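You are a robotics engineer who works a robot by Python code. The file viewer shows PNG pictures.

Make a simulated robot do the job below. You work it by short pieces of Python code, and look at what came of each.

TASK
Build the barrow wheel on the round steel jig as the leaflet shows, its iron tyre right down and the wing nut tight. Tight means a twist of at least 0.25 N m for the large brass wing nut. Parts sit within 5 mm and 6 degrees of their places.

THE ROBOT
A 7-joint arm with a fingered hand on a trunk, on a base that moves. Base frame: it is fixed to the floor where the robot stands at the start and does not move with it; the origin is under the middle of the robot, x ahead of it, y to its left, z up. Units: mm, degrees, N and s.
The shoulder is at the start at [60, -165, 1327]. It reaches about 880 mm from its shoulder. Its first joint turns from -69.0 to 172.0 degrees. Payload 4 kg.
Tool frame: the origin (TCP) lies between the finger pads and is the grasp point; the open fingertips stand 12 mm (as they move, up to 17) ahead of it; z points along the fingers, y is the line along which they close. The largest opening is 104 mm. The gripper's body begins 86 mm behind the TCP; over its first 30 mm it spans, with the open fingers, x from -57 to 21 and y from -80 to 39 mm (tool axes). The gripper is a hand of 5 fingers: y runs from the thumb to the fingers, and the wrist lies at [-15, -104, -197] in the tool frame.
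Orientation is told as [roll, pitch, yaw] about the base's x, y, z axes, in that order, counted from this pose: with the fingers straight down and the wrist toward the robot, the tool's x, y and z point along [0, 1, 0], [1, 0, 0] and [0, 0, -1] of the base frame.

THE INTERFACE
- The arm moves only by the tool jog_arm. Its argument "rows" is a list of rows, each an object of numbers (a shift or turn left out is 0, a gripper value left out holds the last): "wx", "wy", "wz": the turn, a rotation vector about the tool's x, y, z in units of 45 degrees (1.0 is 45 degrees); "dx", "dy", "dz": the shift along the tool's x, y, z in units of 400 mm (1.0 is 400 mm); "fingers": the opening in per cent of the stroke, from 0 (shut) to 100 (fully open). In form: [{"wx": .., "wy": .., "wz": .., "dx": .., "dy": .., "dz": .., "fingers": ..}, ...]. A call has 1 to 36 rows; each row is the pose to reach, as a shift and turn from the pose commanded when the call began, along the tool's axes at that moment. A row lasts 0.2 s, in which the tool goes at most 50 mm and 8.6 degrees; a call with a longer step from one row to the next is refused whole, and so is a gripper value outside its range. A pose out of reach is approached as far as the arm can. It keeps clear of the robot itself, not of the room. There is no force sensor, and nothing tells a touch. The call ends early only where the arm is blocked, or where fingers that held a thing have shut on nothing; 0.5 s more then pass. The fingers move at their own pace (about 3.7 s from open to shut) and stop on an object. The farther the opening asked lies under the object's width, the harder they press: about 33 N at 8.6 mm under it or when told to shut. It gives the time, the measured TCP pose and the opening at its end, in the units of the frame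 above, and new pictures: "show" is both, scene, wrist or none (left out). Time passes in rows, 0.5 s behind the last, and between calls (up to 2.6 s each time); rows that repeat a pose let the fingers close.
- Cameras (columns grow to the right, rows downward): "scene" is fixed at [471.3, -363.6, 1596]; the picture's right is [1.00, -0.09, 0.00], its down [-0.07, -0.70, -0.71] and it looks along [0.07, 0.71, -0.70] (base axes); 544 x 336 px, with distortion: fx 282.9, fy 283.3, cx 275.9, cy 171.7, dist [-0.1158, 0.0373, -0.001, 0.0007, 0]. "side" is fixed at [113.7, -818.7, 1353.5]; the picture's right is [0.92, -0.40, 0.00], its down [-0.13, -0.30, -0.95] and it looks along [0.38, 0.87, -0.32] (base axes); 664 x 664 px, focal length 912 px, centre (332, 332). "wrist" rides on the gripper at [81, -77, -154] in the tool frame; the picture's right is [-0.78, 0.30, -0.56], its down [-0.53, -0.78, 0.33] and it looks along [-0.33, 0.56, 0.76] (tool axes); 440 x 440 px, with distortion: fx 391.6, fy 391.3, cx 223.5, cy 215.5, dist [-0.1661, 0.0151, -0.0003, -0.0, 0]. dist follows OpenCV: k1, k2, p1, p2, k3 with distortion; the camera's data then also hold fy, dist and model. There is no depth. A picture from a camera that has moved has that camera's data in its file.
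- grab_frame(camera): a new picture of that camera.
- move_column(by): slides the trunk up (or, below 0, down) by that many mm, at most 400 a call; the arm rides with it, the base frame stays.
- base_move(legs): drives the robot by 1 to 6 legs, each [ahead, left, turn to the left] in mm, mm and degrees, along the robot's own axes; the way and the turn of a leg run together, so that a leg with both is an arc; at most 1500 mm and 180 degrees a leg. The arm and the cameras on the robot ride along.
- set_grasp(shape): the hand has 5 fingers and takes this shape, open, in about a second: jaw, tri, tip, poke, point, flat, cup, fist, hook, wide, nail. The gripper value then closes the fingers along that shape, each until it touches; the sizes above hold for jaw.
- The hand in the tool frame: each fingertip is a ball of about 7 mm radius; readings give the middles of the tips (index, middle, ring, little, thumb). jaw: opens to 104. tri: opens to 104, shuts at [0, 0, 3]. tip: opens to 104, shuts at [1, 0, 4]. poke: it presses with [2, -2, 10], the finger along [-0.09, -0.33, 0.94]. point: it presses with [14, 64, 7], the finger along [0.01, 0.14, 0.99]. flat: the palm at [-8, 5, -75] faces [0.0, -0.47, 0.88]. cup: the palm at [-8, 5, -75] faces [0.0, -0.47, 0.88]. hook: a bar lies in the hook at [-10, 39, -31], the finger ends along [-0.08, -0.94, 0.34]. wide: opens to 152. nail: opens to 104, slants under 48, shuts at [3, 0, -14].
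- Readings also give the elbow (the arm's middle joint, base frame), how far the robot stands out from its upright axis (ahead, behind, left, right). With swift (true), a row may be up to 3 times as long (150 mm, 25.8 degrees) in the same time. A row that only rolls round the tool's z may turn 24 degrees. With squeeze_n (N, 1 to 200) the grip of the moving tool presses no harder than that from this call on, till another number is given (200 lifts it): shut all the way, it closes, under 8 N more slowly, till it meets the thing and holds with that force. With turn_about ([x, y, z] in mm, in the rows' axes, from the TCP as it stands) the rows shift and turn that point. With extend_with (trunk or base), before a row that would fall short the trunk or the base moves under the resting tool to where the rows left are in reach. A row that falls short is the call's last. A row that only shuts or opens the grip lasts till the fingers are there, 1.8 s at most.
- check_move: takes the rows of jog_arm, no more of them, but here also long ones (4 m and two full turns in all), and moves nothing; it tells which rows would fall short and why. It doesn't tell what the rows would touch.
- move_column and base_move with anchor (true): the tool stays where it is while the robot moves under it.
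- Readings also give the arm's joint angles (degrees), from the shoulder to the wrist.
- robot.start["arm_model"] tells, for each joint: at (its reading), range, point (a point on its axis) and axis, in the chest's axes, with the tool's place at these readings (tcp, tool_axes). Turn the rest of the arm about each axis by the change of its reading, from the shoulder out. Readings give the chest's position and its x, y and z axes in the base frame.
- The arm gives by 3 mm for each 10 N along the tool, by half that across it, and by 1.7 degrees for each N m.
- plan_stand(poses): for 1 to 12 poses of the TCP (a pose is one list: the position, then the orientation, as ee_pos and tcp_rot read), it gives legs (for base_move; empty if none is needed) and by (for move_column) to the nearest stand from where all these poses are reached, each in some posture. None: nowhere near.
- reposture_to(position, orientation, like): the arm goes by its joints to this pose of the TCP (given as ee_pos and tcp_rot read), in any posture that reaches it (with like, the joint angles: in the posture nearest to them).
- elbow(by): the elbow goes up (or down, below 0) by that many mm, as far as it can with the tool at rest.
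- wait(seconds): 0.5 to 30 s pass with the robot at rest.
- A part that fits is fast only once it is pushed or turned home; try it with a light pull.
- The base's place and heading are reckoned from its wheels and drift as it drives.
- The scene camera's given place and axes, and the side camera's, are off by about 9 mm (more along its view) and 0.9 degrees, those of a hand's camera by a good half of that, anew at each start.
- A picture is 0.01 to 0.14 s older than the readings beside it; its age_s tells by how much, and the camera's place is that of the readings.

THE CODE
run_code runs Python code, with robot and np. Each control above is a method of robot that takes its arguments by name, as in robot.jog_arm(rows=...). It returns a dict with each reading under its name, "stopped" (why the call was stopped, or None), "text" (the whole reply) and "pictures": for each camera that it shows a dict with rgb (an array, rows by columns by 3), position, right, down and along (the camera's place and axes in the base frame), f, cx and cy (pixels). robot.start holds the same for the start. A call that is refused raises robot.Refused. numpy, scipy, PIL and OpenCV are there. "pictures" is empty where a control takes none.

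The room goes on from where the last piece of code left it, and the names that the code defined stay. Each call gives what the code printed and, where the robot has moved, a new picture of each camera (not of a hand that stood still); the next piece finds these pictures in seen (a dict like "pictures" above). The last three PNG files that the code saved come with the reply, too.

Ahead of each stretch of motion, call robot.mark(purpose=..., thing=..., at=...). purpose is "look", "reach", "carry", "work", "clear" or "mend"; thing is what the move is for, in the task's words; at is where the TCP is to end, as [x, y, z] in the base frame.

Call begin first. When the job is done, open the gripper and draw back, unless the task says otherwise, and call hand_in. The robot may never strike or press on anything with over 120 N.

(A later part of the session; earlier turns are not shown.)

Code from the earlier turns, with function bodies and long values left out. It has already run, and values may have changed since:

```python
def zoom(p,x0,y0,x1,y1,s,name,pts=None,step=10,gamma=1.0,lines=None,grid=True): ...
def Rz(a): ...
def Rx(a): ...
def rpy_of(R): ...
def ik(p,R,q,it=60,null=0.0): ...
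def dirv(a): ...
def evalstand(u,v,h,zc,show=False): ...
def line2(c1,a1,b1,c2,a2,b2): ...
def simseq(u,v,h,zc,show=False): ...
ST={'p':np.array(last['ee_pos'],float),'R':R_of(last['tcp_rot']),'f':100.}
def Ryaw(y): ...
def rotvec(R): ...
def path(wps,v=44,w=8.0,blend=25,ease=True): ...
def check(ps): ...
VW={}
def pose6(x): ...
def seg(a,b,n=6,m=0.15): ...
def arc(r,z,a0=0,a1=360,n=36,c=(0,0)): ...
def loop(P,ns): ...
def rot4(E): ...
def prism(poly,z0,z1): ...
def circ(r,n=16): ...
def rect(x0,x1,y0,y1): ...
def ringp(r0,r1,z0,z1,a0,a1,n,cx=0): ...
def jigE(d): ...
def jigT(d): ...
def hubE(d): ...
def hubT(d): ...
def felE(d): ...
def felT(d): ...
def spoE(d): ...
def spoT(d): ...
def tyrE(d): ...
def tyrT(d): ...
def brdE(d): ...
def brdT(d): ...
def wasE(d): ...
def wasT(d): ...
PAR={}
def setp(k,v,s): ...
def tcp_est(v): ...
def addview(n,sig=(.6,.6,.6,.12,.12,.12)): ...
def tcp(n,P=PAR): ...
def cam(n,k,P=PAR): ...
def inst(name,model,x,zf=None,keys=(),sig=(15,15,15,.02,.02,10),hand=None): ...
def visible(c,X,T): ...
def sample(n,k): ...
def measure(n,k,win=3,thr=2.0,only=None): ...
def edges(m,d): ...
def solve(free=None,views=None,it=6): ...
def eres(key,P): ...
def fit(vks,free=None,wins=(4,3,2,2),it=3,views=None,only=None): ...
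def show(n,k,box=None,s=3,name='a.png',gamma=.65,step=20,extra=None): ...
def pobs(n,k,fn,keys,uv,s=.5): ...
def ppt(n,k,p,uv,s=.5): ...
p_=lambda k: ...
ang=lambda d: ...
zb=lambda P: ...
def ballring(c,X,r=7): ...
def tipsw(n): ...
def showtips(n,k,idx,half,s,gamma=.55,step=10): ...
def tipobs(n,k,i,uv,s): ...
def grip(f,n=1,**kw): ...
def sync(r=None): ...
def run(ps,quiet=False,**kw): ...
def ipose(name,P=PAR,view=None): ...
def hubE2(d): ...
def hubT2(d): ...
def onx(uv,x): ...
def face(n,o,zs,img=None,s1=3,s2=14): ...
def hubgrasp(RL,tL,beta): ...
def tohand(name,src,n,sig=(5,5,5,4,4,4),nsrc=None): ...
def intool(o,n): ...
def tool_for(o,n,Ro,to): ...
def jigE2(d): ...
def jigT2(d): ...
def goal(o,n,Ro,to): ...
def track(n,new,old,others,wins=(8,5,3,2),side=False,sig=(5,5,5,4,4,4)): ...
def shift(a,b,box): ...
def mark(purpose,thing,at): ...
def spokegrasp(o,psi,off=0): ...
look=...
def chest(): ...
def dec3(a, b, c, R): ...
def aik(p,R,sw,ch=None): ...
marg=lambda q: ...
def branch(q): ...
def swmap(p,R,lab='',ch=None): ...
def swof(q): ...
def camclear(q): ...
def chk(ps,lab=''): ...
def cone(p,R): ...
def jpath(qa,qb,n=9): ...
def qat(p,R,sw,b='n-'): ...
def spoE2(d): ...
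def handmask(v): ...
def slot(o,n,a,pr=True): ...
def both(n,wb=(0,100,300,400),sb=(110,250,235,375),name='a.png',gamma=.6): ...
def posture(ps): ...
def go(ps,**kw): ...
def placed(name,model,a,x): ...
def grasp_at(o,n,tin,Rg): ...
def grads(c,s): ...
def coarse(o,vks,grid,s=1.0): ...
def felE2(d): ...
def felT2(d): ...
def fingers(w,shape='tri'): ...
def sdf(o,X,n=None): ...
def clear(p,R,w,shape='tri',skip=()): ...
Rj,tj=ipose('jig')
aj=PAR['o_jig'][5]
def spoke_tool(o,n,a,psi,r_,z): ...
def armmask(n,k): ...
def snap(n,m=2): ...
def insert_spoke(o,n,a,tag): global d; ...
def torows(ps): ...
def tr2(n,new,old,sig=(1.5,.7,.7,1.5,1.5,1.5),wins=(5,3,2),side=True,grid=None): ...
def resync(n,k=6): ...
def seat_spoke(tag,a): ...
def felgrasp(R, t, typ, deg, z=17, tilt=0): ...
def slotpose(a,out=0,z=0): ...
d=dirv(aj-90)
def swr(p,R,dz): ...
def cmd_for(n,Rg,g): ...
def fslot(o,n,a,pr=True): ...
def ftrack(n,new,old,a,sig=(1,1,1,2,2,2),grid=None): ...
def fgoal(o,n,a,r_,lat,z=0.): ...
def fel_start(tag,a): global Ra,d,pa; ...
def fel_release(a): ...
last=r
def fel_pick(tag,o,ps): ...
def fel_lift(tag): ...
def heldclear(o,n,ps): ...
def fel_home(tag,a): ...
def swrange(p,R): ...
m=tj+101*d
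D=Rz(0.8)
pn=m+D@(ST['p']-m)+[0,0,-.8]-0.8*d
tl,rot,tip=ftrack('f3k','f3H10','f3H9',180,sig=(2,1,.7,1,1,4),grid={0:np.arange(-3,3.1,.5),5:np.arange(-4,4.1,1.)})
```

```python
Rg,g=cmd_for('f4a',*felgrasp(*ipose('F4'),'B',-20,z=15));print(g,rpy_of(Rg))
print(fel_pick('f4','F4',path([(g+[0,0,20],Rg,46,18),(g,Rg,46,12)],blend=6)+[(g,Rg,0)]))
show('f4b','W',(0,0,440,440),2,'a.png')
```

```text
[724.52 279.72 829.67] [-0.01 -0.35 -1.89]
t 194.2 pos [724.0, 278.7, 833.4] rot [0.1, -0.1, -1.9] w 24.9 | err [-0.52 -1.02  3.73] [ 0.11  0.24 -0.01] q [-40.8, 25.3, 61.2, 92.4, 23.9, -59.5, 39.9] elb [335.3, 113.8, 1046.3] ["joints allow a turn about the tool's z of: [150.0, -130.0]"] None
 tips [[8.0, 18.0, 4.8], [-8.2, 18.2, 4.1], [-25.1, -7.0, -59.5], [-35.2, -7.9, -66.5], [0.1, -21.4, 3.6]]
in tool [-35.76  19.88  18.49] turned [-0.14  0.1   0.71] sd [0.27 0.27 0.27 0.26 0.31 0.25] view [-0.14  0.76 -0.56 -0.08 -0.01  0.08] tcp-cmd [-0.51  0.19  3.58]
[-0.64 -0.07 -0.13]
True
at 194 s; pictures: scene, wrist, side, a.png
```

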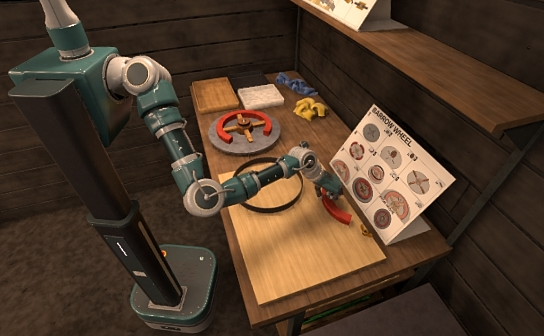

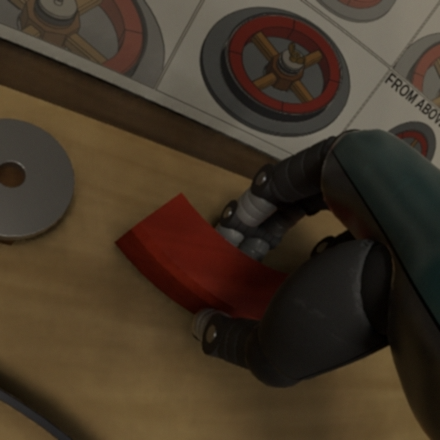

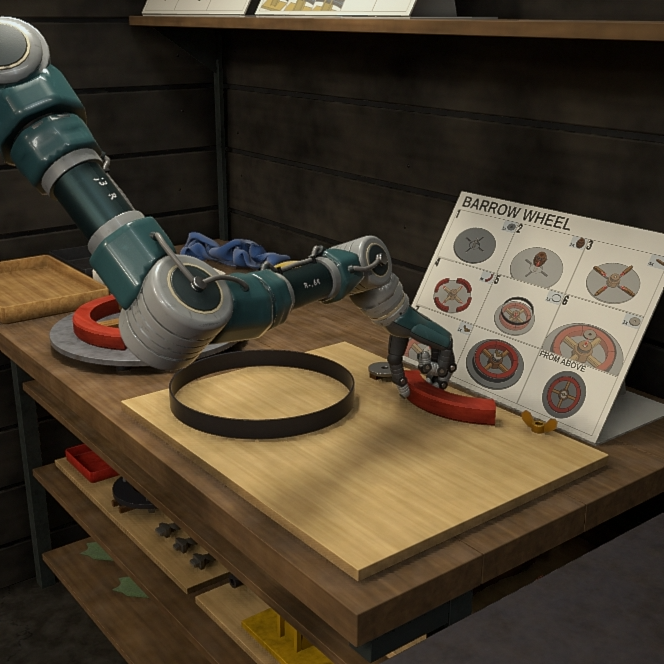

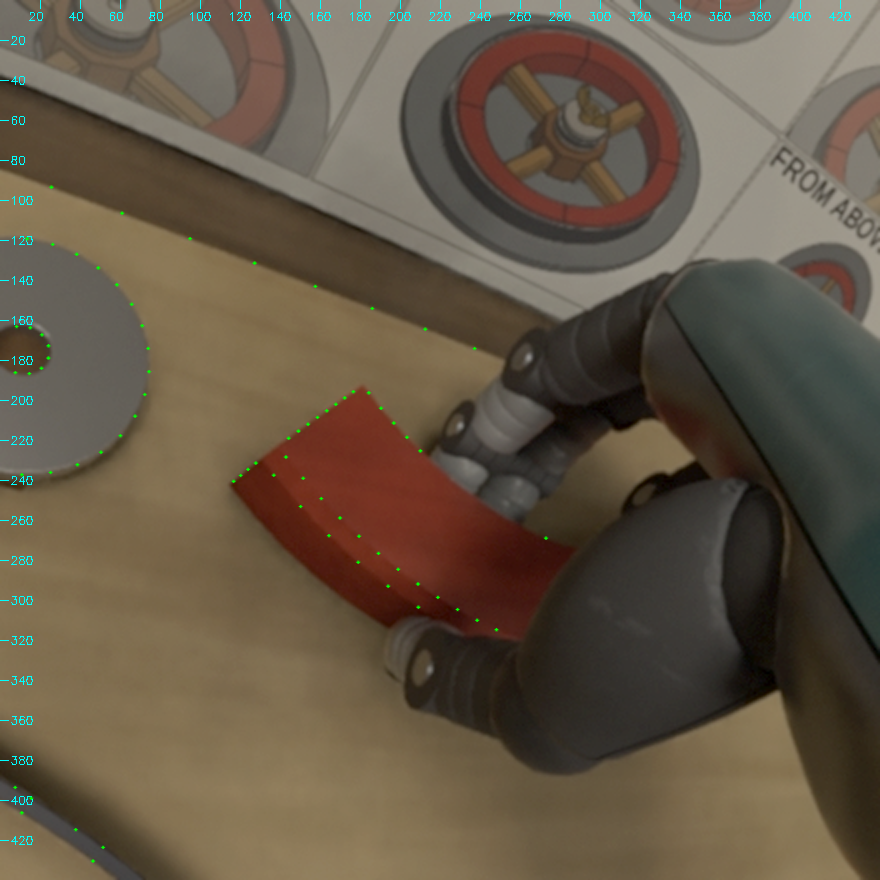

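```python
tohand('f4H2','f4H','f4b');PAR['o_f4H2']+=[0,0,-2.6,+3.6,1,0]
Rt,ph=tool_for('f4H2','f4b',*slotpose(-90,32,7));print(ph,rpy_of(Rt))
R_,t_=ipose('f4H2',PAR,'f4b');print(R_[2],t_)
ph=ph-[0,0,2]
ps=path([(ST['p']+[-10,0,75],ST['R'],0,30),(np.array([560,470,910]),Ryaw(35),0),(ph+[0,0,55],Rt,0),(ph,Rt,0,18)],blend=[30,60,25])
print(len(ps),heldclear('f4H2','f4b',ps));print(posture(ps),chk(ps))
```

```text
[418.91 579.36 850.77] [-3.39 -1.13 84.45]
[-0.   -0.06  1.  ] [742.73 243.52 812.18]
18 {'S270': 10.6, 'G0': 22.1, 'G180': 22.7}
sw now 58 ['-30:90', '-30:80', '-30:80', '-30:85', '-25:85', '-15:90', '-5:95', '0:100', '0:110'] 0:120
 18 every row is in reach
True True
at 194 s; pictures: scene, wrist, side
```

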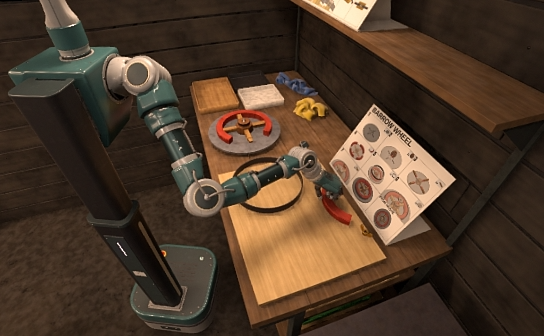

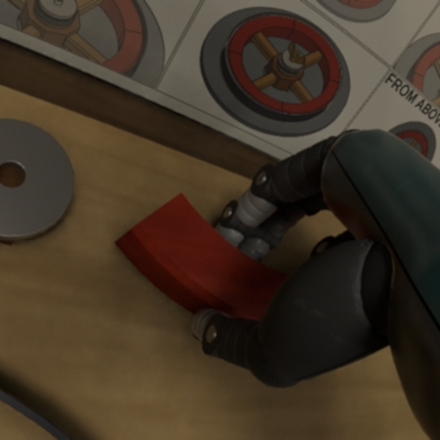

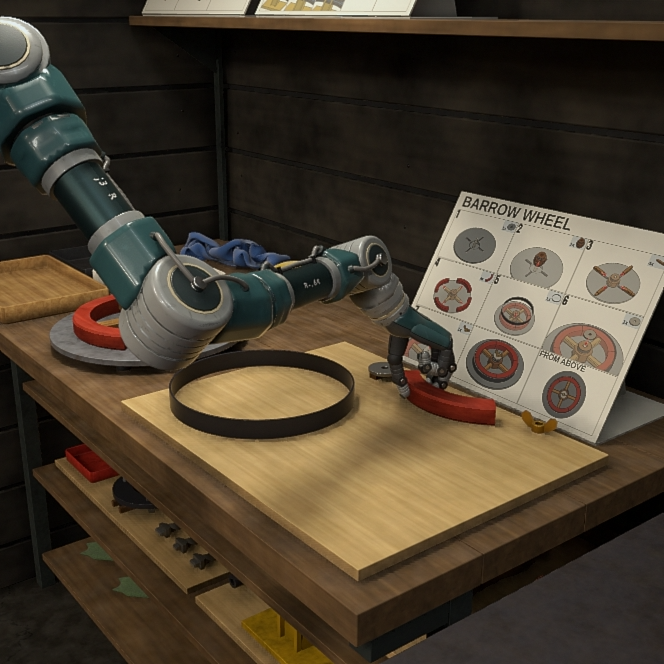

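```python
mark('carry','felloe',felgrasp(*slotpose(-90),'B',-20,z=15)[1])
r=go(ps)
ftrack('f4d','f4H3','f4H2',-90,grid={2:np.arange(-3,3.1,.5),3:np.arange(-4,4.1,1.),4:np.arange(-4,4.1,1.)})
show('f4d','W',(0,0,440,440),2,'a.png');show('f4d','S',(40,270,280,410),4,'b.png')
```

```text
sw now 58 ['-30:90', '-30:80', '-30:80', '-30:85', '-25:85', '-15:90', '-5:95', '0:100', '0:110'] 0:120
 18 every row is in reach
t 199.0 pos [417.8, 578.4, 851.7] rot [-3.2, -1.1, 84.4] w 24.4 | err [-1.11 -0.96  2.93] [-0.01  0.19 -0.04] q [-39.2, 42.3, 18.0, 124.1, 33.3, -50.6, 11.6] elb [412.4, 152.0, 1077.2] ["joints allow a turn about the tool's z of: [140.0, -210.0]"] None
 tips [[8.0, 18.0, 4.8], [-8.2, 18.2, 4.1], [-25.1, -4.5, -64.3], [-37.1, -5.8, -69.5], [0.1, -21.4, 3.6]]
in tool [-34.8   19.23  20.41] turned [-0.42 -0.03  0.02] sd [0.38 0.2  0.31 0.24 0.43 0.25] view [ 0.42 -0.8  -0.84 -0.02 -0.03 -0.18] tcp-cmd [-0.76 -2.23  2.77]
mortise [134.36  -2.57  22.28] rot [ 0.27 -0.17 -0.23] tenon tip [120.68  -0.35  14.1 ]
at 199 s; pictures: scene, wrist, side, a.png, b.png
```

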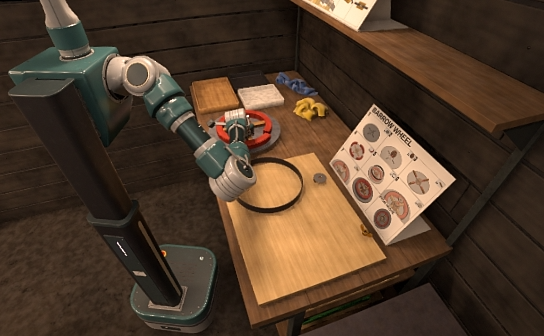

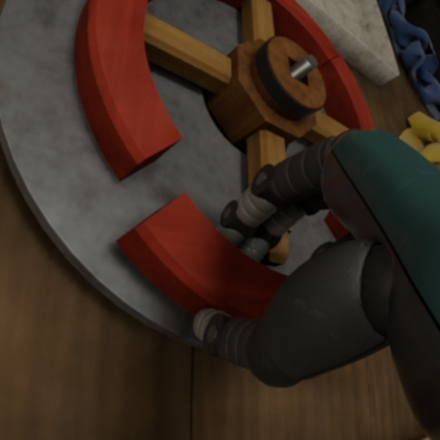

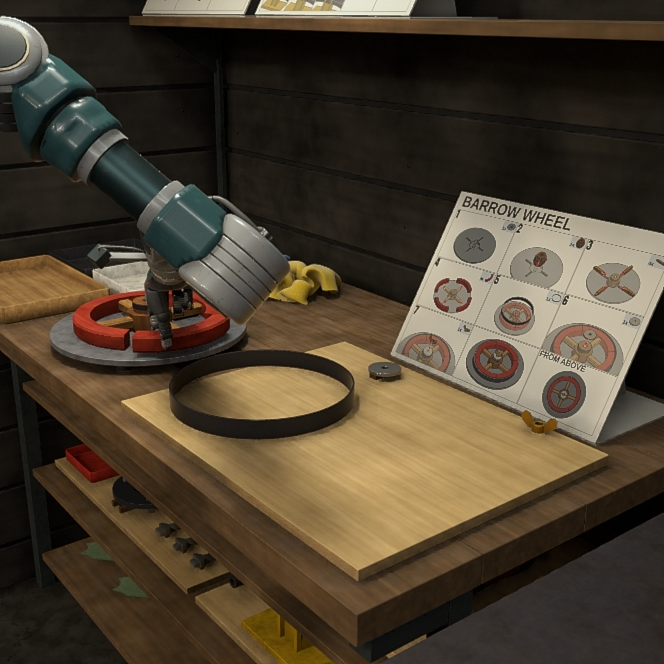

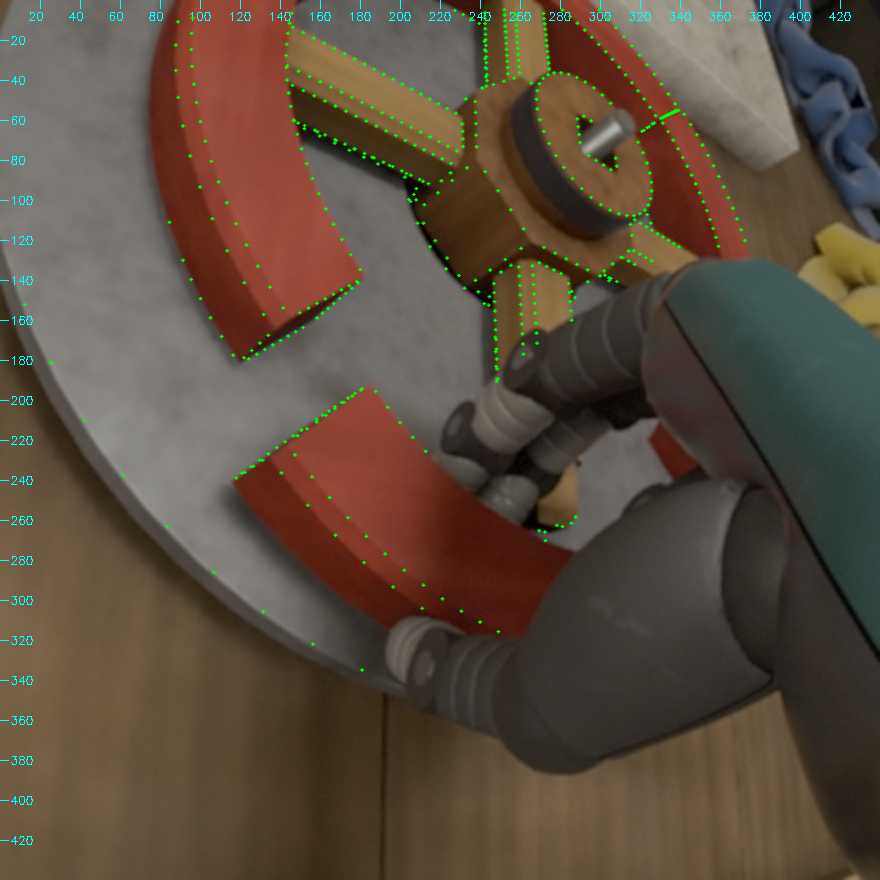

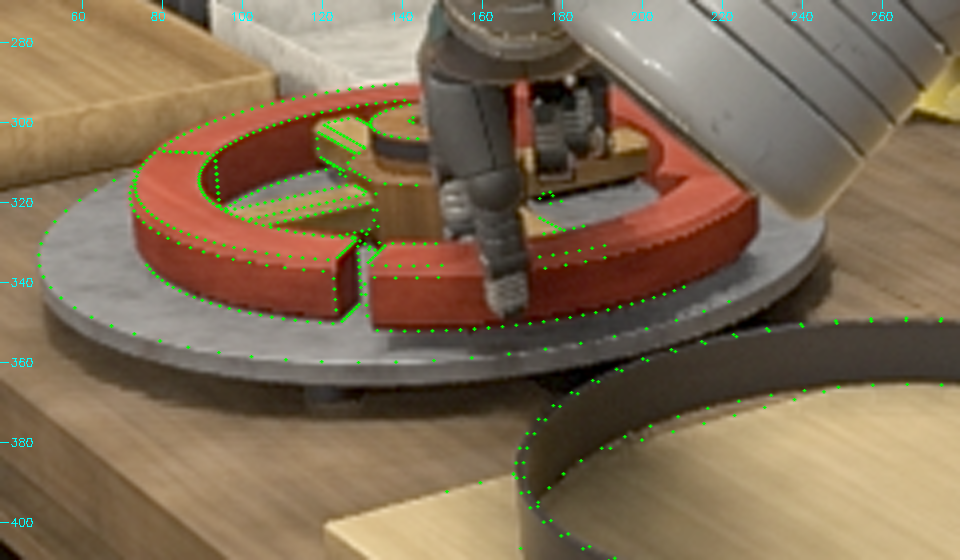

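```python
ok=fel_start('f4',-90);print(ok)
if ok:
    fel_home('f4',-90);show('f4g','W',(0,0,440,440),2,'a.png');show('f4g','S',(40,270,280,410),4,'b.png')
```

```text
t 200.0 pos [416.7, 588.9, 842.8] rot [-3.3, -1.0, 84.4] w 24.0 | err [-1.59 -1.37  2.04] [-0.22 -0.2  -0.27] q [-36.0, 42.2, 15.3, 122.4, 32.1, -50.9, 11.9] elb [411.7, 163.2, 1067.7] ["joints allow a turn about the tool's z of: [140.0, -210.0]"] None
in tool [-34.9   18.5   20.71] turned [ 0.49  0.18 -1.46] sd [0.32 0.17 0.29 0.2  0.36 0.21] view [-0.16  0.15  0.9   0.09 -0.08 -0.07] tcp-cmd [-1.73 -1.64  3.25]
mortise [123.49  -1.12  14.5 ] rot [-0.18 -0.06 -1.54] tenon tip [120.44  -0.2   14.05]
t 201.3 pos [417.1, 600.5, 844.8] rot [-2.8, -1.0, 86.2] w 24.0 | err [ 0.79 -1.04  4.57] [-0.29  0.45 -0.  ] q [-33.6, 43.8, 13.5, 120.9, 33.9, -50.6, 10.9] elb [421.8, 176.6, 1067.9] ["joints allow a turn about the tool's z of: [150.0, -210.0]"] None
in tool [-35.06  19.2   20.53] turned [-0.24  0.25  1.39] sd [0.39 0.18 0.27 0.21 0.37 0.25] view [-1.38  0.33 -0.38  0.   -0.21 -0.25] tcp-cmd [-0.9  -1.41  3.82]
mortise [110.26   0.96  14.57] rot [-0.28 -0.39  1.43] tenon tip [121.01   1.73  14.15]
True
t 202.4 pos [411.4, 610.3, 843.7] rot [-3.2, -1.7, 84.9] w 24.4 | err [-0.69 -2.47  4.18] [-0.07  0.16  0.12] q [-30.7, 42.2, 11.6, 120.7, 30.9, -52.3, 12.6] elb [416.1, 182.1, 1058.1] ["joints allow a turn about the tool's z of: [140.0, -210.0]"] None
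in tool [-34.8   18.45  20.05] turned [ 0.11  0.03 -0.49] sd [0.59 0.33 0.33 0.32 0.48 0.39] view [ 0.06 -0.47 -0.48  0.01 -0.1  -0.21] tcp-cmd [-0.69 -2.74  3.92]
mortise [101.19  -0.65  14.76] rot [ 0.03  0.16 -0.4 ] tenon tip [120.66   0.14  14.12]
at 202 s; pictures: scene, wrist, side, a.png, b.png
```

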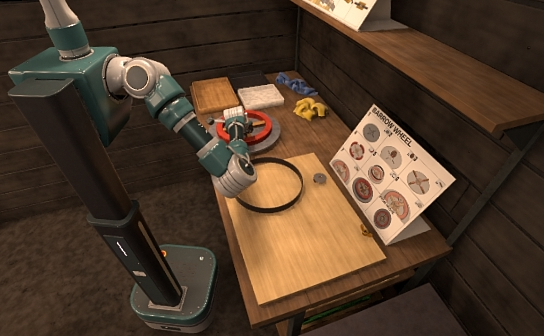

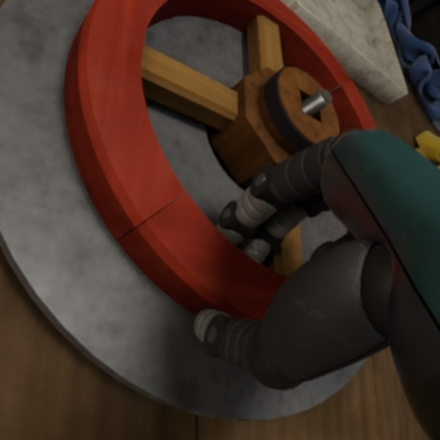

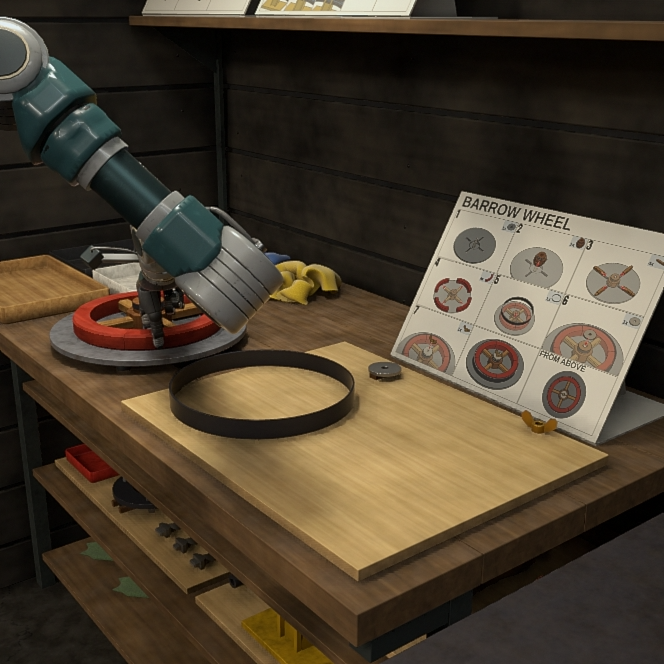

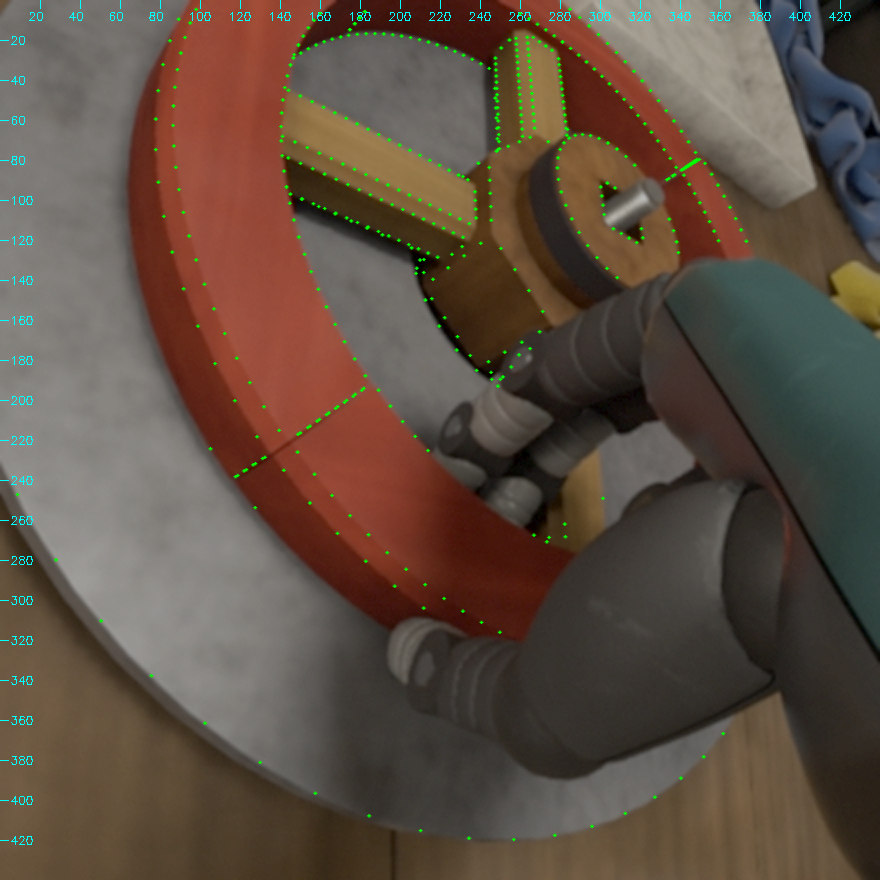

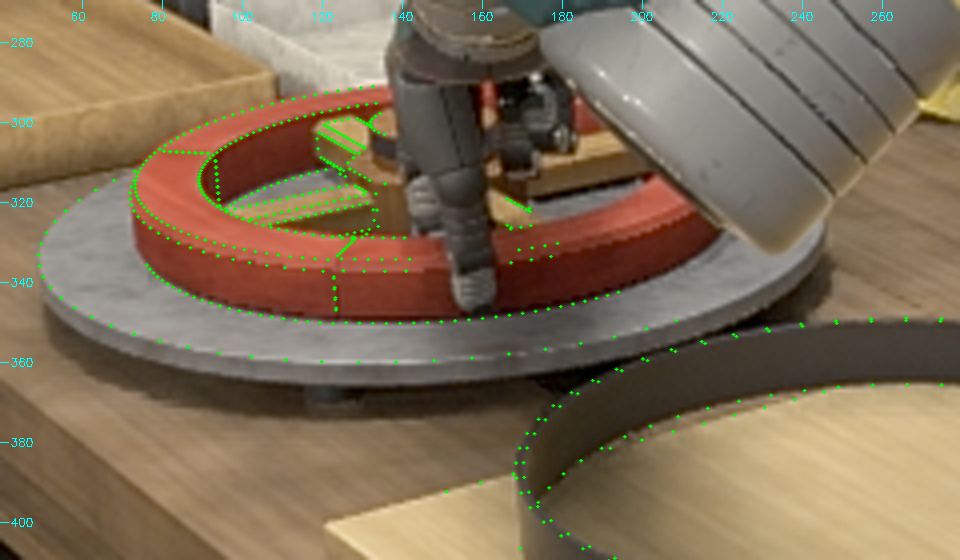

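```python
print(list(VW.keys()))
zoom(VW['f4g']['W'],180,110,440,400,4,'a.png',gamma=.6)
zoom(VW['f4b']['S'],360,290,480,420,8,'b.png',gamma=.6)
```

```text
['jig0', 'start', 'hub0', 's0', 'hub1', 'hub2', 'hub3', 'hub4', 'hub5', 'hub6', 'hub7', 'hub8', 'hub9', 'hub10', 'hub11', 'hub12', 'hub13', 'hub14', 's1a', 's1b', 's1c', 's1d', 's1e', 's1f', 's1g', 's1h', 's1i', 's1j', 's1k', 's4a', 's4b', 's4c', 's4d', 's4e', 's4f', 's3a', 's3b', 's3c', 's3d', 's3e', 's3f', 's2a', 's2b', 's2c0', 's2b2', 's2c', 's2d', 's2e', 's2f', 's2g', 'f1a', 'f1b', 'f1c', 'f1d', 'f1e', 'f1f', 'f1g', 'f1h', 'f2a', 'f2b', 'f2c', 'f2d', 'f2e', 'f2f', 'f2g', 'f3a', 'f3b', 'f3d', 'f3e', 'f3f', 'f3g', 'f3h', 'f3i', 'f3j', 'f3k', 'f4a', 'f4b', 'f4d', 'f4e', 'f4f', 'f4g']
at 202 s; pictures: a.png, b.png
```

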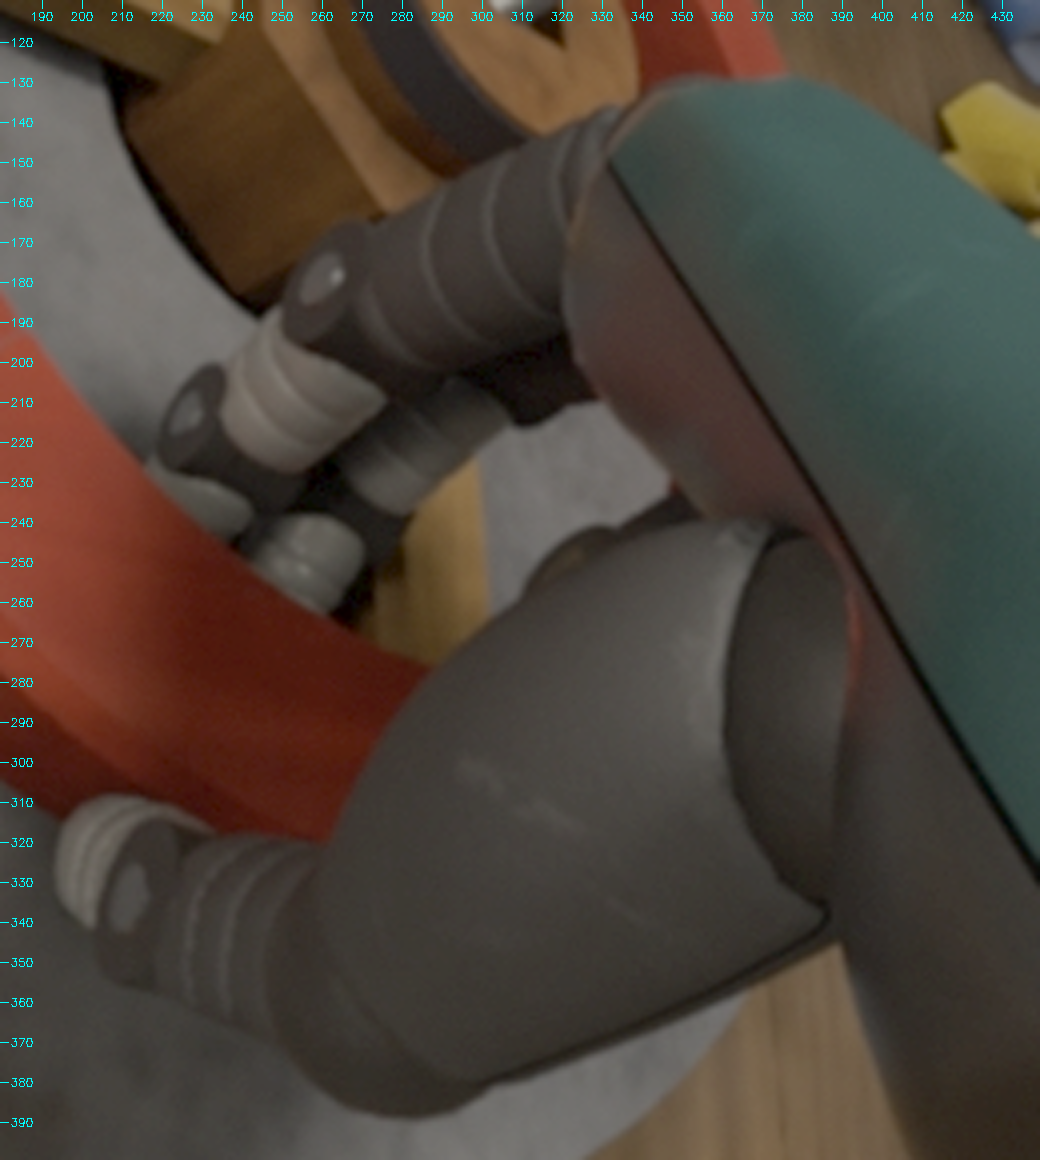

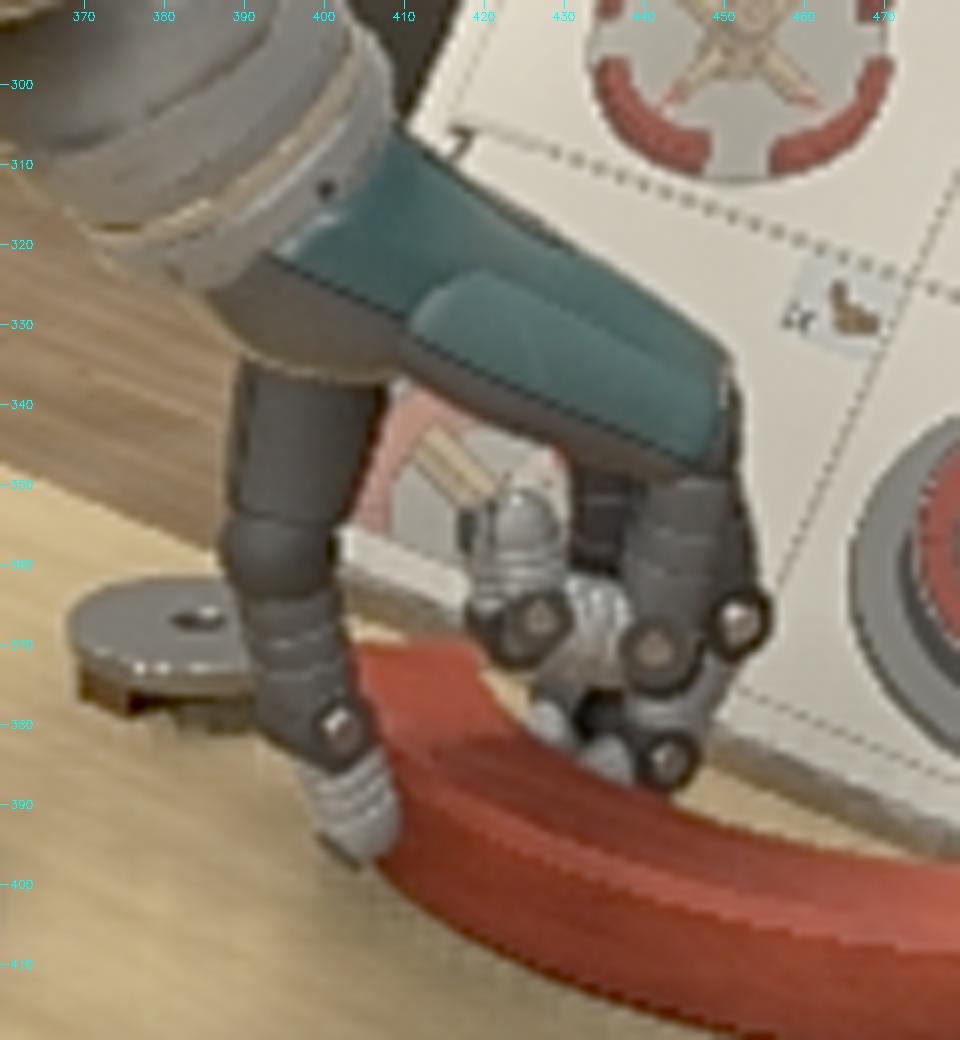

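```python
print(VW['f4g'].keys())
for n in ['s2a','s2b','s2c0','s2b2','s2c','s1c','hub8','f4g']:
    v=VW[n];print(n,v.get('w'),v.get('tips'))
zoom(VW['s2c0']['W'],160,110,420,400,3,'a.png',gamma=.6)
zoom(VW['s2b']['W'],160,110,420,400,3,'b.png',gamma=.6)
```

```text
dict_keys(['W', 'S', 'C', 'r', 'cp', 'cR', 'p', 'R', 'cS', 'cC'])
s2a None None
s2b None None
s2c0 None None
s2b2 None None
s2c None None
s1c None None
hub8 None None
f4g None None
at 202 s; pictures: a.png, b.png
```

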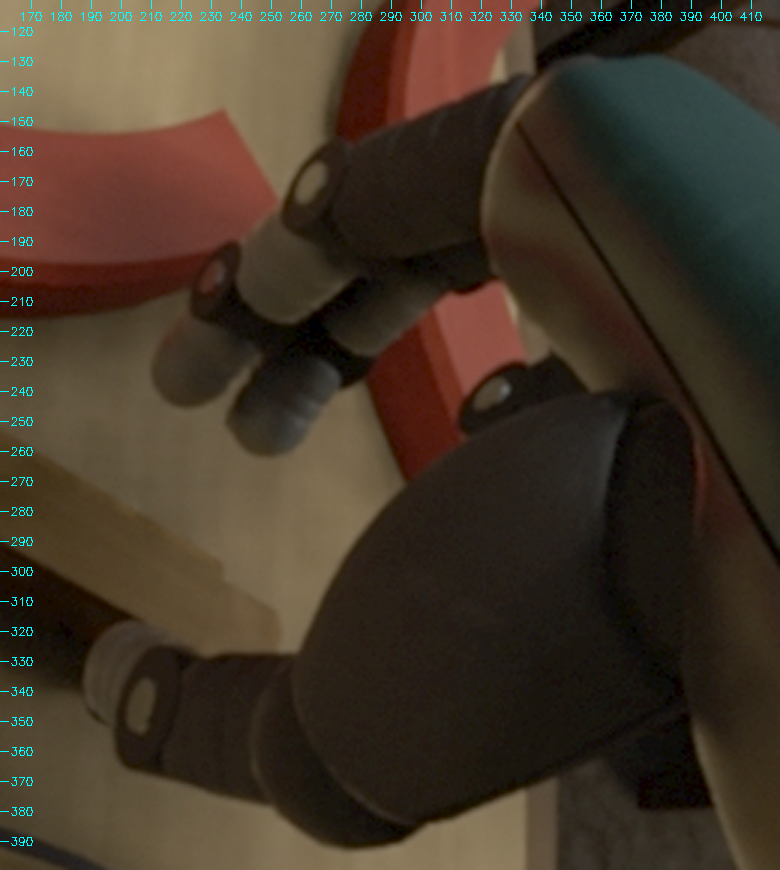

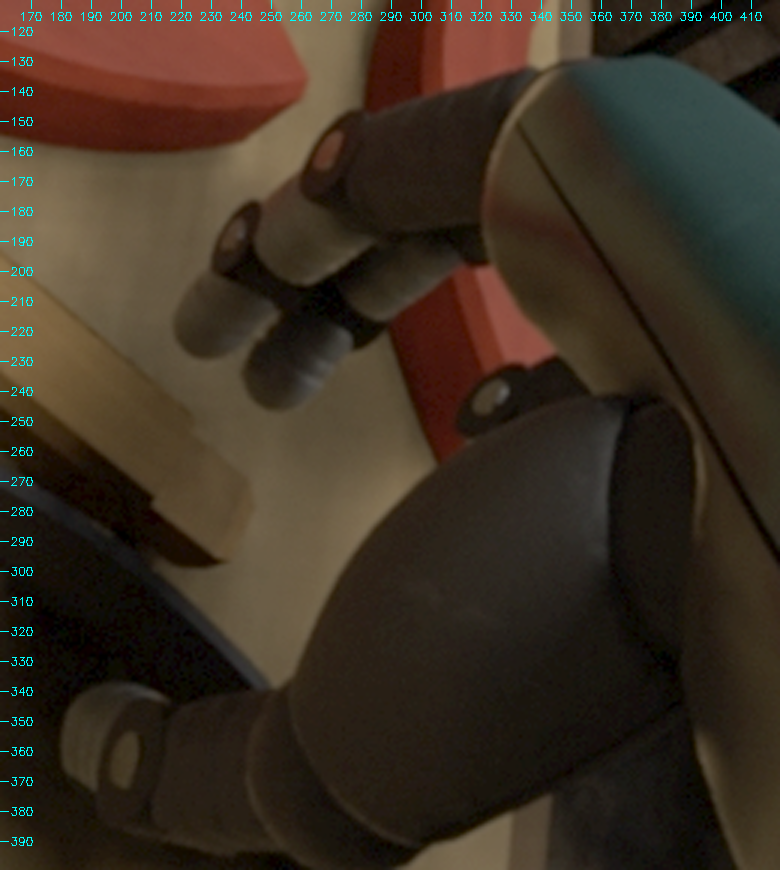

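```python
print([(n,round(VW[n]['r']['gripper_width'])) for n in VW if 'r' in VW[n] and VW[n]['r']])
print([k for k in last if k not in('text','pictures')])
def onx(n,uv,x):
    c=cam(n,'W');Rt,pt=tcp(n);o=Rt.T@(c.pos-pt) if hasattr(c,'pos') else None
    return o
c=cam('f4g','W'); print(vars(c).keys())
```

```text
[('jig0', 96), ('start', 104), ('hub0', 96), ('s0', 104), ('hub1', 70), ('hub2', 11), ('hub3', 11), ('hub4', 95), ('hub5', 91), ('hub6', 67), ('hub7', 68), ('hub8', 68), ('hub9', 91), ('hub10', 66), ('hub11', 66), ('hub12', 66), ('hub13', 66), ('hub14', 66), ('s1a', 44), ('s1b', 40), ('s1c', 40), ('s1d', 17), ('s1e', 17), ('s1f', 17), ('s1g', 16), ('s1h', 16), ('s1i', 16), ('s1j', 16), ('s1k', 16), ('s4a', 39), ('s4b', 17), ('s4c', 17), ('s4d', 17), ('s4e', 17), ('s4f', 17), ('s3a', 36), ('s3b', 16), ('s3c', 15), ('s3d', 15), ('s3e', 15), ('s3f', 15), ('s2a', 53), ('s2b', 56), ('s2c0', 36), ('s2b2', 17), ('s2c', 18), ('s2d', 18), ('s2e', 18), ('s2f', 18), ('s2g', 18), ('f1a', 47), ('f1b', 23), ('f1c', 23), ('f1d', 22), ('f1e', 22), ('f1f', 22), ('f1g', 22), ('f1h', 22), ('f2a', 47), ('f2b', 25), ('f2c', 25), ('f2d', 25), ('f2e', 25), ('f2f', 25), ('f2g', 24), ('f3a', 47), ('f3b', 25), ('f3d', 25), ('f3e', 25), ('f3f', 25), ('f3g', 25), ('f3h', 25), ('f3i', 24), ('f3j', 24), ('f3k', 24), ('f4a', 47), ('f4b', 25), ('f4d', 24), ('f4e', 24), ('f4f', 24), ('f4g', 24)]
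['stopped', 'time', 'ee_pos', 'tcp_rot', 'gripper_width', 'shape', 'fingertips', 'joint angles', 'elbow', "joints allow a turn about the tool's z of", 'trunk travel left (down, up)', 'robot x, y, heading', 'stands out', 'chest position', 'chest axes']
dict_keys(['p', 'R', 't', 'fx', 'fy', 'cx', 'cy', 'd', 'rgb'])
at 202 s; pictures: none, as the robot has not moved
```

```python
def onx(n,uv,x):
    c=cam(n,'W');Rt,pt=tcp(n);o=Rt.T@(c.t-pt);d=Rt.T@c.ray(uv);return o+d*(x-o[0])/d[0]
def tproj(n,X):
    c=cam(n,'W');Rt,pt=tcp(n);return c.proj(np.array(X,float)@Rt.T+pt)
for n in ['hub2','s3c','s2c0','s2b','f4g']: print(n,VW[n]['r']['fingertips'],tproj(n,VW[n]['r']['fingertips'])[[0,1,4]].tolist())
for n,L in {'f4g':[(226,213),(260,179),(211.5,333.5)],'s2c0':[(230,202.5),(263.5,171),(207.5,345)],'s2b':[(237.5,188),(269,161),(201.5,362)]}.items():
    print(n,[onx(n,uv,x) for uv,x in zip(L,[16.8,19.5,10.5])])
print(last['trunk travel left (down, up)'],last['stands out'])
zoom(VW['hub2']['W'],160,110,420,400,3,'a.png',gamma=.6)
zoom(VW['s3c']['W'],160,110,420,400,3,'b.png',gamma=.6)
```

```text
hub2 [[8.2, 13.7, 3.8], [-8.6, 11.0, 3.0], [-25.0, -6.8, -57.7], [-36.0, -7.7, -63.3], [1.1, -5.7, 0.9]] [[217.4412939623814, 251.8392451264814], [243.01984490103504, 272.7144095014886], [220.28641453328635, 292.6612000098659]]
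s3c [[9.9, 14.1, 4.4], [-8.8, 15.1, 3.8], [-25.0, -5.4, -65.8], [-37.1, -6.4, -70.8], [-0.5, -17.1, 3.1]] [[214.28856214380352, 249.7297078186133], [244.52822213196313, 266.2770948483899], [212.9044161105964, 317.0983612880017]]
s2c0 [[9.1, 24.7, 3.5], [-9.1, 24.4, 3.8], [-24.7, -7.7, -54.2], [-36.2, -8.4, -62.2], [-0.1, -26.4, 4.5]] [[222.96827629618733, 232.51895660598177], [249.70323008885572, 251.28224794002557], [204.1492948924658, 335.90058076094994]]
s2b [[7.9, 34.6, 4.3], [-8.0, 35.4, 3.6], [-25.1, -6.5, -56.1], [-36.2, -8.4, -62.2], [0.1, -36.4, 3.0]] [[229.5032841453087, 218.73775667489417], [253.6820496536441, 232.94813673665564], [198.32640862100467, 356.7109721526367]]
f4g [[8.0, 18.0, 4.8], [-8.4, 18.0, 2.9], [-25.1, -4.5, -64.3], [-37.1, -5.8, -69.5], [-1.1, -20.4, 2.2]] [[219.2505845676271, 245.33382292329708], [246.51703632022742, 260.63016036826053], [212.79921980022388, 324.069594776184]]
f4g [array([16.8 , 26.87, -8.54]), array([ 19.5 ,  32.52, -35.  ]), array([ 10.5 , -32.39, -20.44])]
s2c0 [array([16.8 , 33.32, -8.65]), array([ 19.5 ,  36.87, -35.77]), array([ 10.5 , -37.05, -20.32])]
s2b [array([ 16.8 ,  41.55, -10.99]), array([ 19.5 ,  41.88, -37.73]), array([ 10.5 , -43.75, -20.09])]
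[-776.0, 134.0] [431.0, 240.0, 240.0, 474.0]
at 202 s; pictures: a.png, b.png
```

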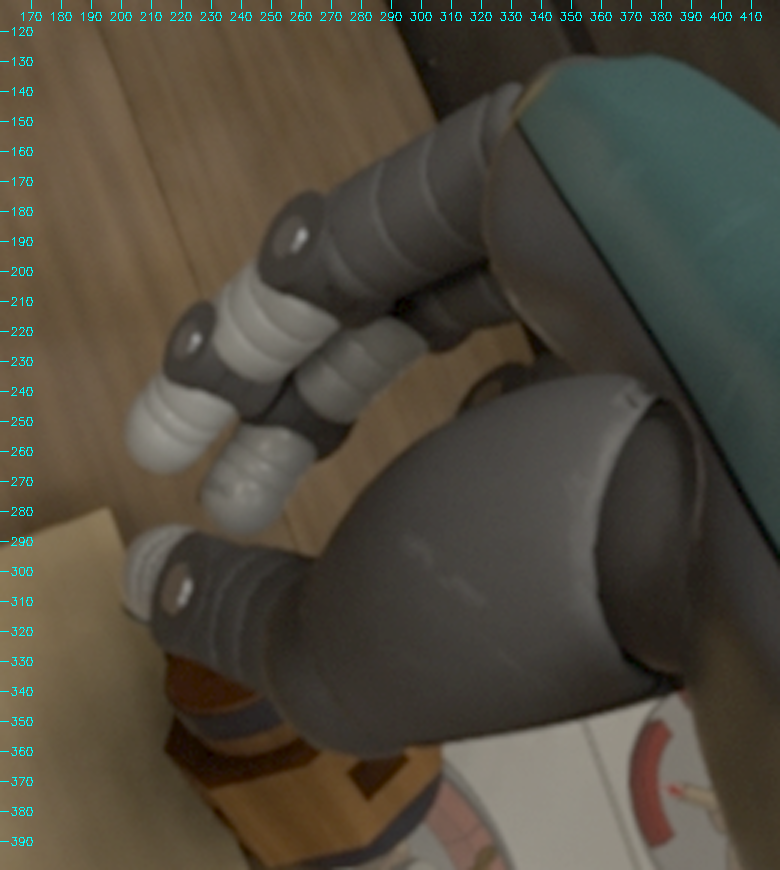

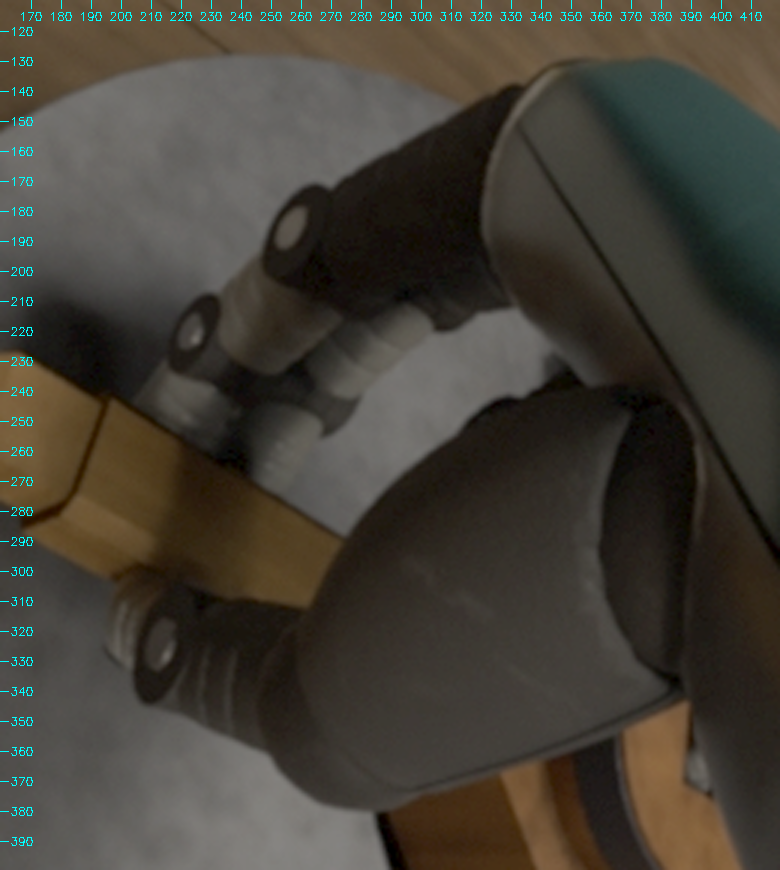

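```python
def Rtilt(psi,t): return Ryaw(psi)@Rx(-t)
R=Rtilt(0,20);print(R@[-15,-104,-197])
ct=ipose('tyr2')[1];print(ct,PAR['tyr'])
for psi in range(0,121,15):
    print(psi,[swrange(ct-132.6*dirv(psi)+[0,0,z],Rtilt(psi,t)) for t,z in[(15,13),(25,60),(30,120),(40,120)]],[swrange(tj-132.6*dirv(psi)+[0,0,z],Rtilt(psi,t)) for t,z in[(20,13),(30,110),(40,110)]])
```

```text
[-165.11  -15.    149.55]
[514.59 366.16 814.93] [131.14 133.81  27.25]
0 ['5:120', '-30:45', '-30:10', '-30:-15'] ['-25:30/85:120', '-25:5/120:120', '-25:10']
15 ['100:105', None, None, None] ['-30:120', '-25:25/120:120', '-30:25']
30 [None, None, None, None] ['-30:120', '-30:50/120:120', '-30:45']
45 ['95:95', None, None, None] ['-25:120', '-25:120', '-30:90']
60 ['70:90', '75:90', '80:85', '85:90'] ['-10:120', '-10:120', '-5:120']
75 ['85:90', None, None, None] ['-5:120', '0:110', '5:120']
90 [None, None, None, None] ['15:120', '20:95', '20:80/95:100']
105 [None, None, None, None] ['40:105/120:120', '45:100', '50:90']
120 [None, None, None, None] ['70:110', '75:100', '80:95']
at 202 s; pictures: none, as the robot has not moved
```

```python
for up in (0,70,130):
  print('up',up)
  for psi in range(-75,91,15):
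    print(psi,[swrange(ct-132.6*dirv(psi)+[0,0,z-up],Rtilt(psi,t)) for t,z in[(15,13),(25,60),(30,120),(40,120)]],[swrange(tj-132.6*dirv(psi)+[0,0,z-up],Rtilt(psi,t)) for t,z in[(20,13),(30,110),(40,110)]])
print([j['range'] for j in robot.start['arm_model']['joints']] if 'joints' in robot.start['arm_model'] else robot.start['arm_model'].keys())
```

```text
up 0
-75 ['-30:-20', '-30:-30', None, None] [None, None, None]
-60 ['-30:-10', '-30:-15', '-30:-20/120:120', '-30:-25'] [None, None, None]
-45 ['-25:5/115:120', '-25:-5/110:120', '-25:-15/120:120', '-25:-15'] [None, None, None]
-30 ['-20:25/115:120', '-25:5/110:120', '-25:-5/120:120', '-25:-5'] ['-30:10/80:120', '-25:-25', None]
-15 ['-15:60/115:120', '-25:20/115:120', '-30:5', '-30:0'] ['-25:15/85:120', '-20:-10', '-20:-10']
0 ['5:120', '-30:45', '-30:10', '-30:-15'] ['-25:30/85:120', '-25:5/120:120', '-25:10']
15 ['100:105', None, None, None] ['-30:120', '-25:25/120:120', '-30:25']
30 [None, None, None, None] ['-30:120', '-30:50/120:120', '-30:45']
45 ['95:95', None, None, None] ['-25:120', '-25:120', '-30:90']
60 ['70:90', '75:90', '80:85', '85:90'] ['-10:120', '-10:120', '-5:120']
75 ['85:90', None, None, None] ['-5:120', '0:110', '5:120']
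90 [None, None, None, None] ['15:120', '20:95', '20:80/95:100']
up 70
-75 ['-30:0/75:80', '-30:-20', '-30:-30', None] [None, None, None]
-60 ['-30:10/75:80', '-30:-10', '-30:-20', '-30:-20'] [None, None, None]
-45 ['-25:30/75:85/120:120', '-25:5/115:120', '-25:-5/115:120', '-25:-10'] [None, None, None]
-30 ['-20:85/115:120', '-25:15/105:120', '-25:5/115:120', '-30:0'] ['-30:120', '-30:-10/110:120', '-30:-25']
-15 ['-20:95/120:120', '-30:35/105:120', '-30:15/120:120', '-30:5'] ['-30:120', '-25:0/110:120', '-25:0']
0 ['5:120', '-30:60/120:120', '-30:20', '-30:-10'] ['-30:120', '-25:15/110:120', '-25:15']
15 ['100:120', None, None, None] ['-30:120', '-30:35/110:120', '-30:30']
30 ['105:115', None, None, None] ['-30:120', '-30:75/100:120', '-30:55']
45 ['90:105', '100:105', None, None] ['-30:120', '-30:120', '-30:100']
60 ['65:105', '70:100', '75:90', '80:100'] ['-15:120', '-10:120', '-10:120']
75 ['80:105', '85:100', '90:90', '95:95'] ['-5:120', '0:120', '5:55/65:120']
90 ['90:105', '100:100', None, None] ['10:120', '20:85/95:95/105:120', '25:75/95:100/120:120']
up 130
-75 ['-30:90', '-30:-5/85:90', '-30:-25', '-30:-30'] [None, None, None]
-60 ['-30:85', '-30:5', '-30:-10', '-30:-15'] [None, None, None]
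-45 ['-30:85', '-30:15/120:120', '-30:0/110:120', '-30:-5/120:120'] [None, None, None]
-30 ['-25:85/120:120', '-25:35/110:120', '-25:10/110:120', '-30:5/120:120'] [None, '-30:120', None]
-15 ['-20:95/120:120', '-30:55/105:120', '-30:25/110:120', '-30:10/115:120'] ['-30:120', '-30:25/85:120', '-30:20/100:120']
0 ['5:120', '-30:85/105:120', '-30:30', '-30:-5'] ['-30:120', '-30:35/95:120', '-30:25/110:120']
15 ['95:120', None, None, None] ['-30:120', '-30:60/85:120', '-30:45/115:120']
30 ['105:120', '120:120', None, None] ['-30:120', '-30:120', '-30:75/115:120']
45 ['80:110', '95:105', '105:105', '105:105'] ['-30:120', '-30:120', '-30:120']
60 ['55:115', '65:110', '75:100', '75:105'] ['-15:120', '-10:120', '-10:-5/10:120']
75 ['70:120', '80:115', '90:100', '90:105'] ['-10:120', '0:120', '5:50/70:120']
90 ['-30:-25/80:120', '90:120', '100:105', '105:110'] ['5:85/95:95/110:120', '15:80/95:95/110:120', '20:75/95:100']
dict_keys(['at', 'range', 'point', 'axis', 'slides', 'tcp', 'tool_axes'])
at 202 s; pictures: none, as the robot has not moved
```

```python
print(robot.start['arm_model']['range'],swof(last['joint angles']))
def qat(p,R,sw):
    q=[q for q in aik(p,R,sw)[0] if branch(q)=='n-'];return np.round(q[0]) if q else None
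for psi in range(-45,121,15):
    print(psi,[swrange(ct+132.6*dirv(psi)+[0,0,z],Rtilt(psi,-t)) for t,z in[(20,13),(30,60),(35,120),(45,120)]],[swrange(tj+132.6*dirv(psi)+[0,0,z],Rtilt(psi,-t)) for t,z in[(25,13),(35,110),(45,110)]],qat(ct+132.6*dirv(psi)+[0,0,60],Rtilt(psi,-30),55),qat(tj+132.6*dirv(psi)+[0,0,60],Rtilt(psi,-30),55))
```

```text
[[-66.0, 170.0], [-23.0, 147.0], [-147.0, 147.0], [2.0, 144.0], [-164.0, 164.0], [-115.0, 115.0], [-172.0, 172.0]] 63.56104183584871
-45 ['-30:90', '-30:80', '-30:-25/30:75', '35:75'] ['-30:120', '-30:-30/30:105', '20:100'] [-44.  24.  70.  96.  42. -93.  72.] [  -1.   50.    8.   92.   44. -100.  123.]
-30 ['-30:90', '-30:85', '-30:-20/20:75', '30:80'] ['-30:120', '-30:-10/15:110', '-30:-30/15:110'] [-42.  29.  67.  91.  43. -91.  59.] [  6.  51.   3.  84.  43. -96. 105.]
-15 ['-30:95', '-30:85', '-30:-5/5:80', '30:80'] ['-30:120', '-30:120', '-30:120'] [-39.  34.  63.  87.  44. -89.  47.] [ 16.  52.  -5.  75.  44. -92.  88.]
0 ['-30:95', '-30:90', '-30:80', '-30:-30/30:85'] ['-30:120', '-30:120', '-30:120'] [-36.  38.  58.  85.  45. -88.  36.] [ 27.  51. -14.  65.  44. -88.  72.]
15 ['-30:100', '-30:95', '-30:85', '-30:-25/30:90'] ['-30:120', '-30:120', '-30:120'] [-32.  41.  53.  84.  47. -87.  26.] [ 36.  48. -22.  57.  46. -85.  56.]
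30 ['-30:100', '-30:95', '-30:90', '-30:-25/30:95'] ['-30:120', '-30:120', '-30:120'] [-29.  43.  48.  85.  48. -87.  16.] [ 45.  45. -30.  49.  47. -81.  41.]
45 ['-20:105', '-15:100', '-15:-10/10:90', '35:95'] ['-30:120', '-30:120', None] [-26.  44.  43.  88.  49. -87.   6.] [ 51.  41. -35.  43.  49. -79.  27.]
60 ['0:105', '0:100', '20:90', '40:100'] ['-30:120', '-30:120', None] [-24.  44.  38.  91.  49. -88.  -3.] [ 54.  37. -39.  39.  50. -77.  14.]
75 ['15:105', '15:100', '25:95', '45:100'] ['-30:120', '-30:120', None] [-23.  44.  34.  96.  50. -89. -12.] [ 56.  34. -42.  39.  52. -77.   2.]
90 ['30:105', '25:100', '35:95', '45:100'] ['-30:120', '-30:120', '-30:120'] [-24.  42.  31. 102.  50. -90. -21.] [ 55.  33. -43.  42.  53. -78.  -8.]
105 ['45:105', '40:100', '35:95', '50:100'] ['-30:120', '-20:120', '-30:120'] [-25.  41.  29. 108.  50. -91. -31.] [ 54.  32. -44.  49.  54. -80. -18.]
120 ['60:105', '55:100', '50:95', '50:100'] ['10:120', '15:120', '15:120'] [-28.  39.  27. 115.  50. -92. -41.] [ 51.  32. -44.  57.  54. -82. -26.]
at 202 s; pictures: none, as the robot has not moved
```

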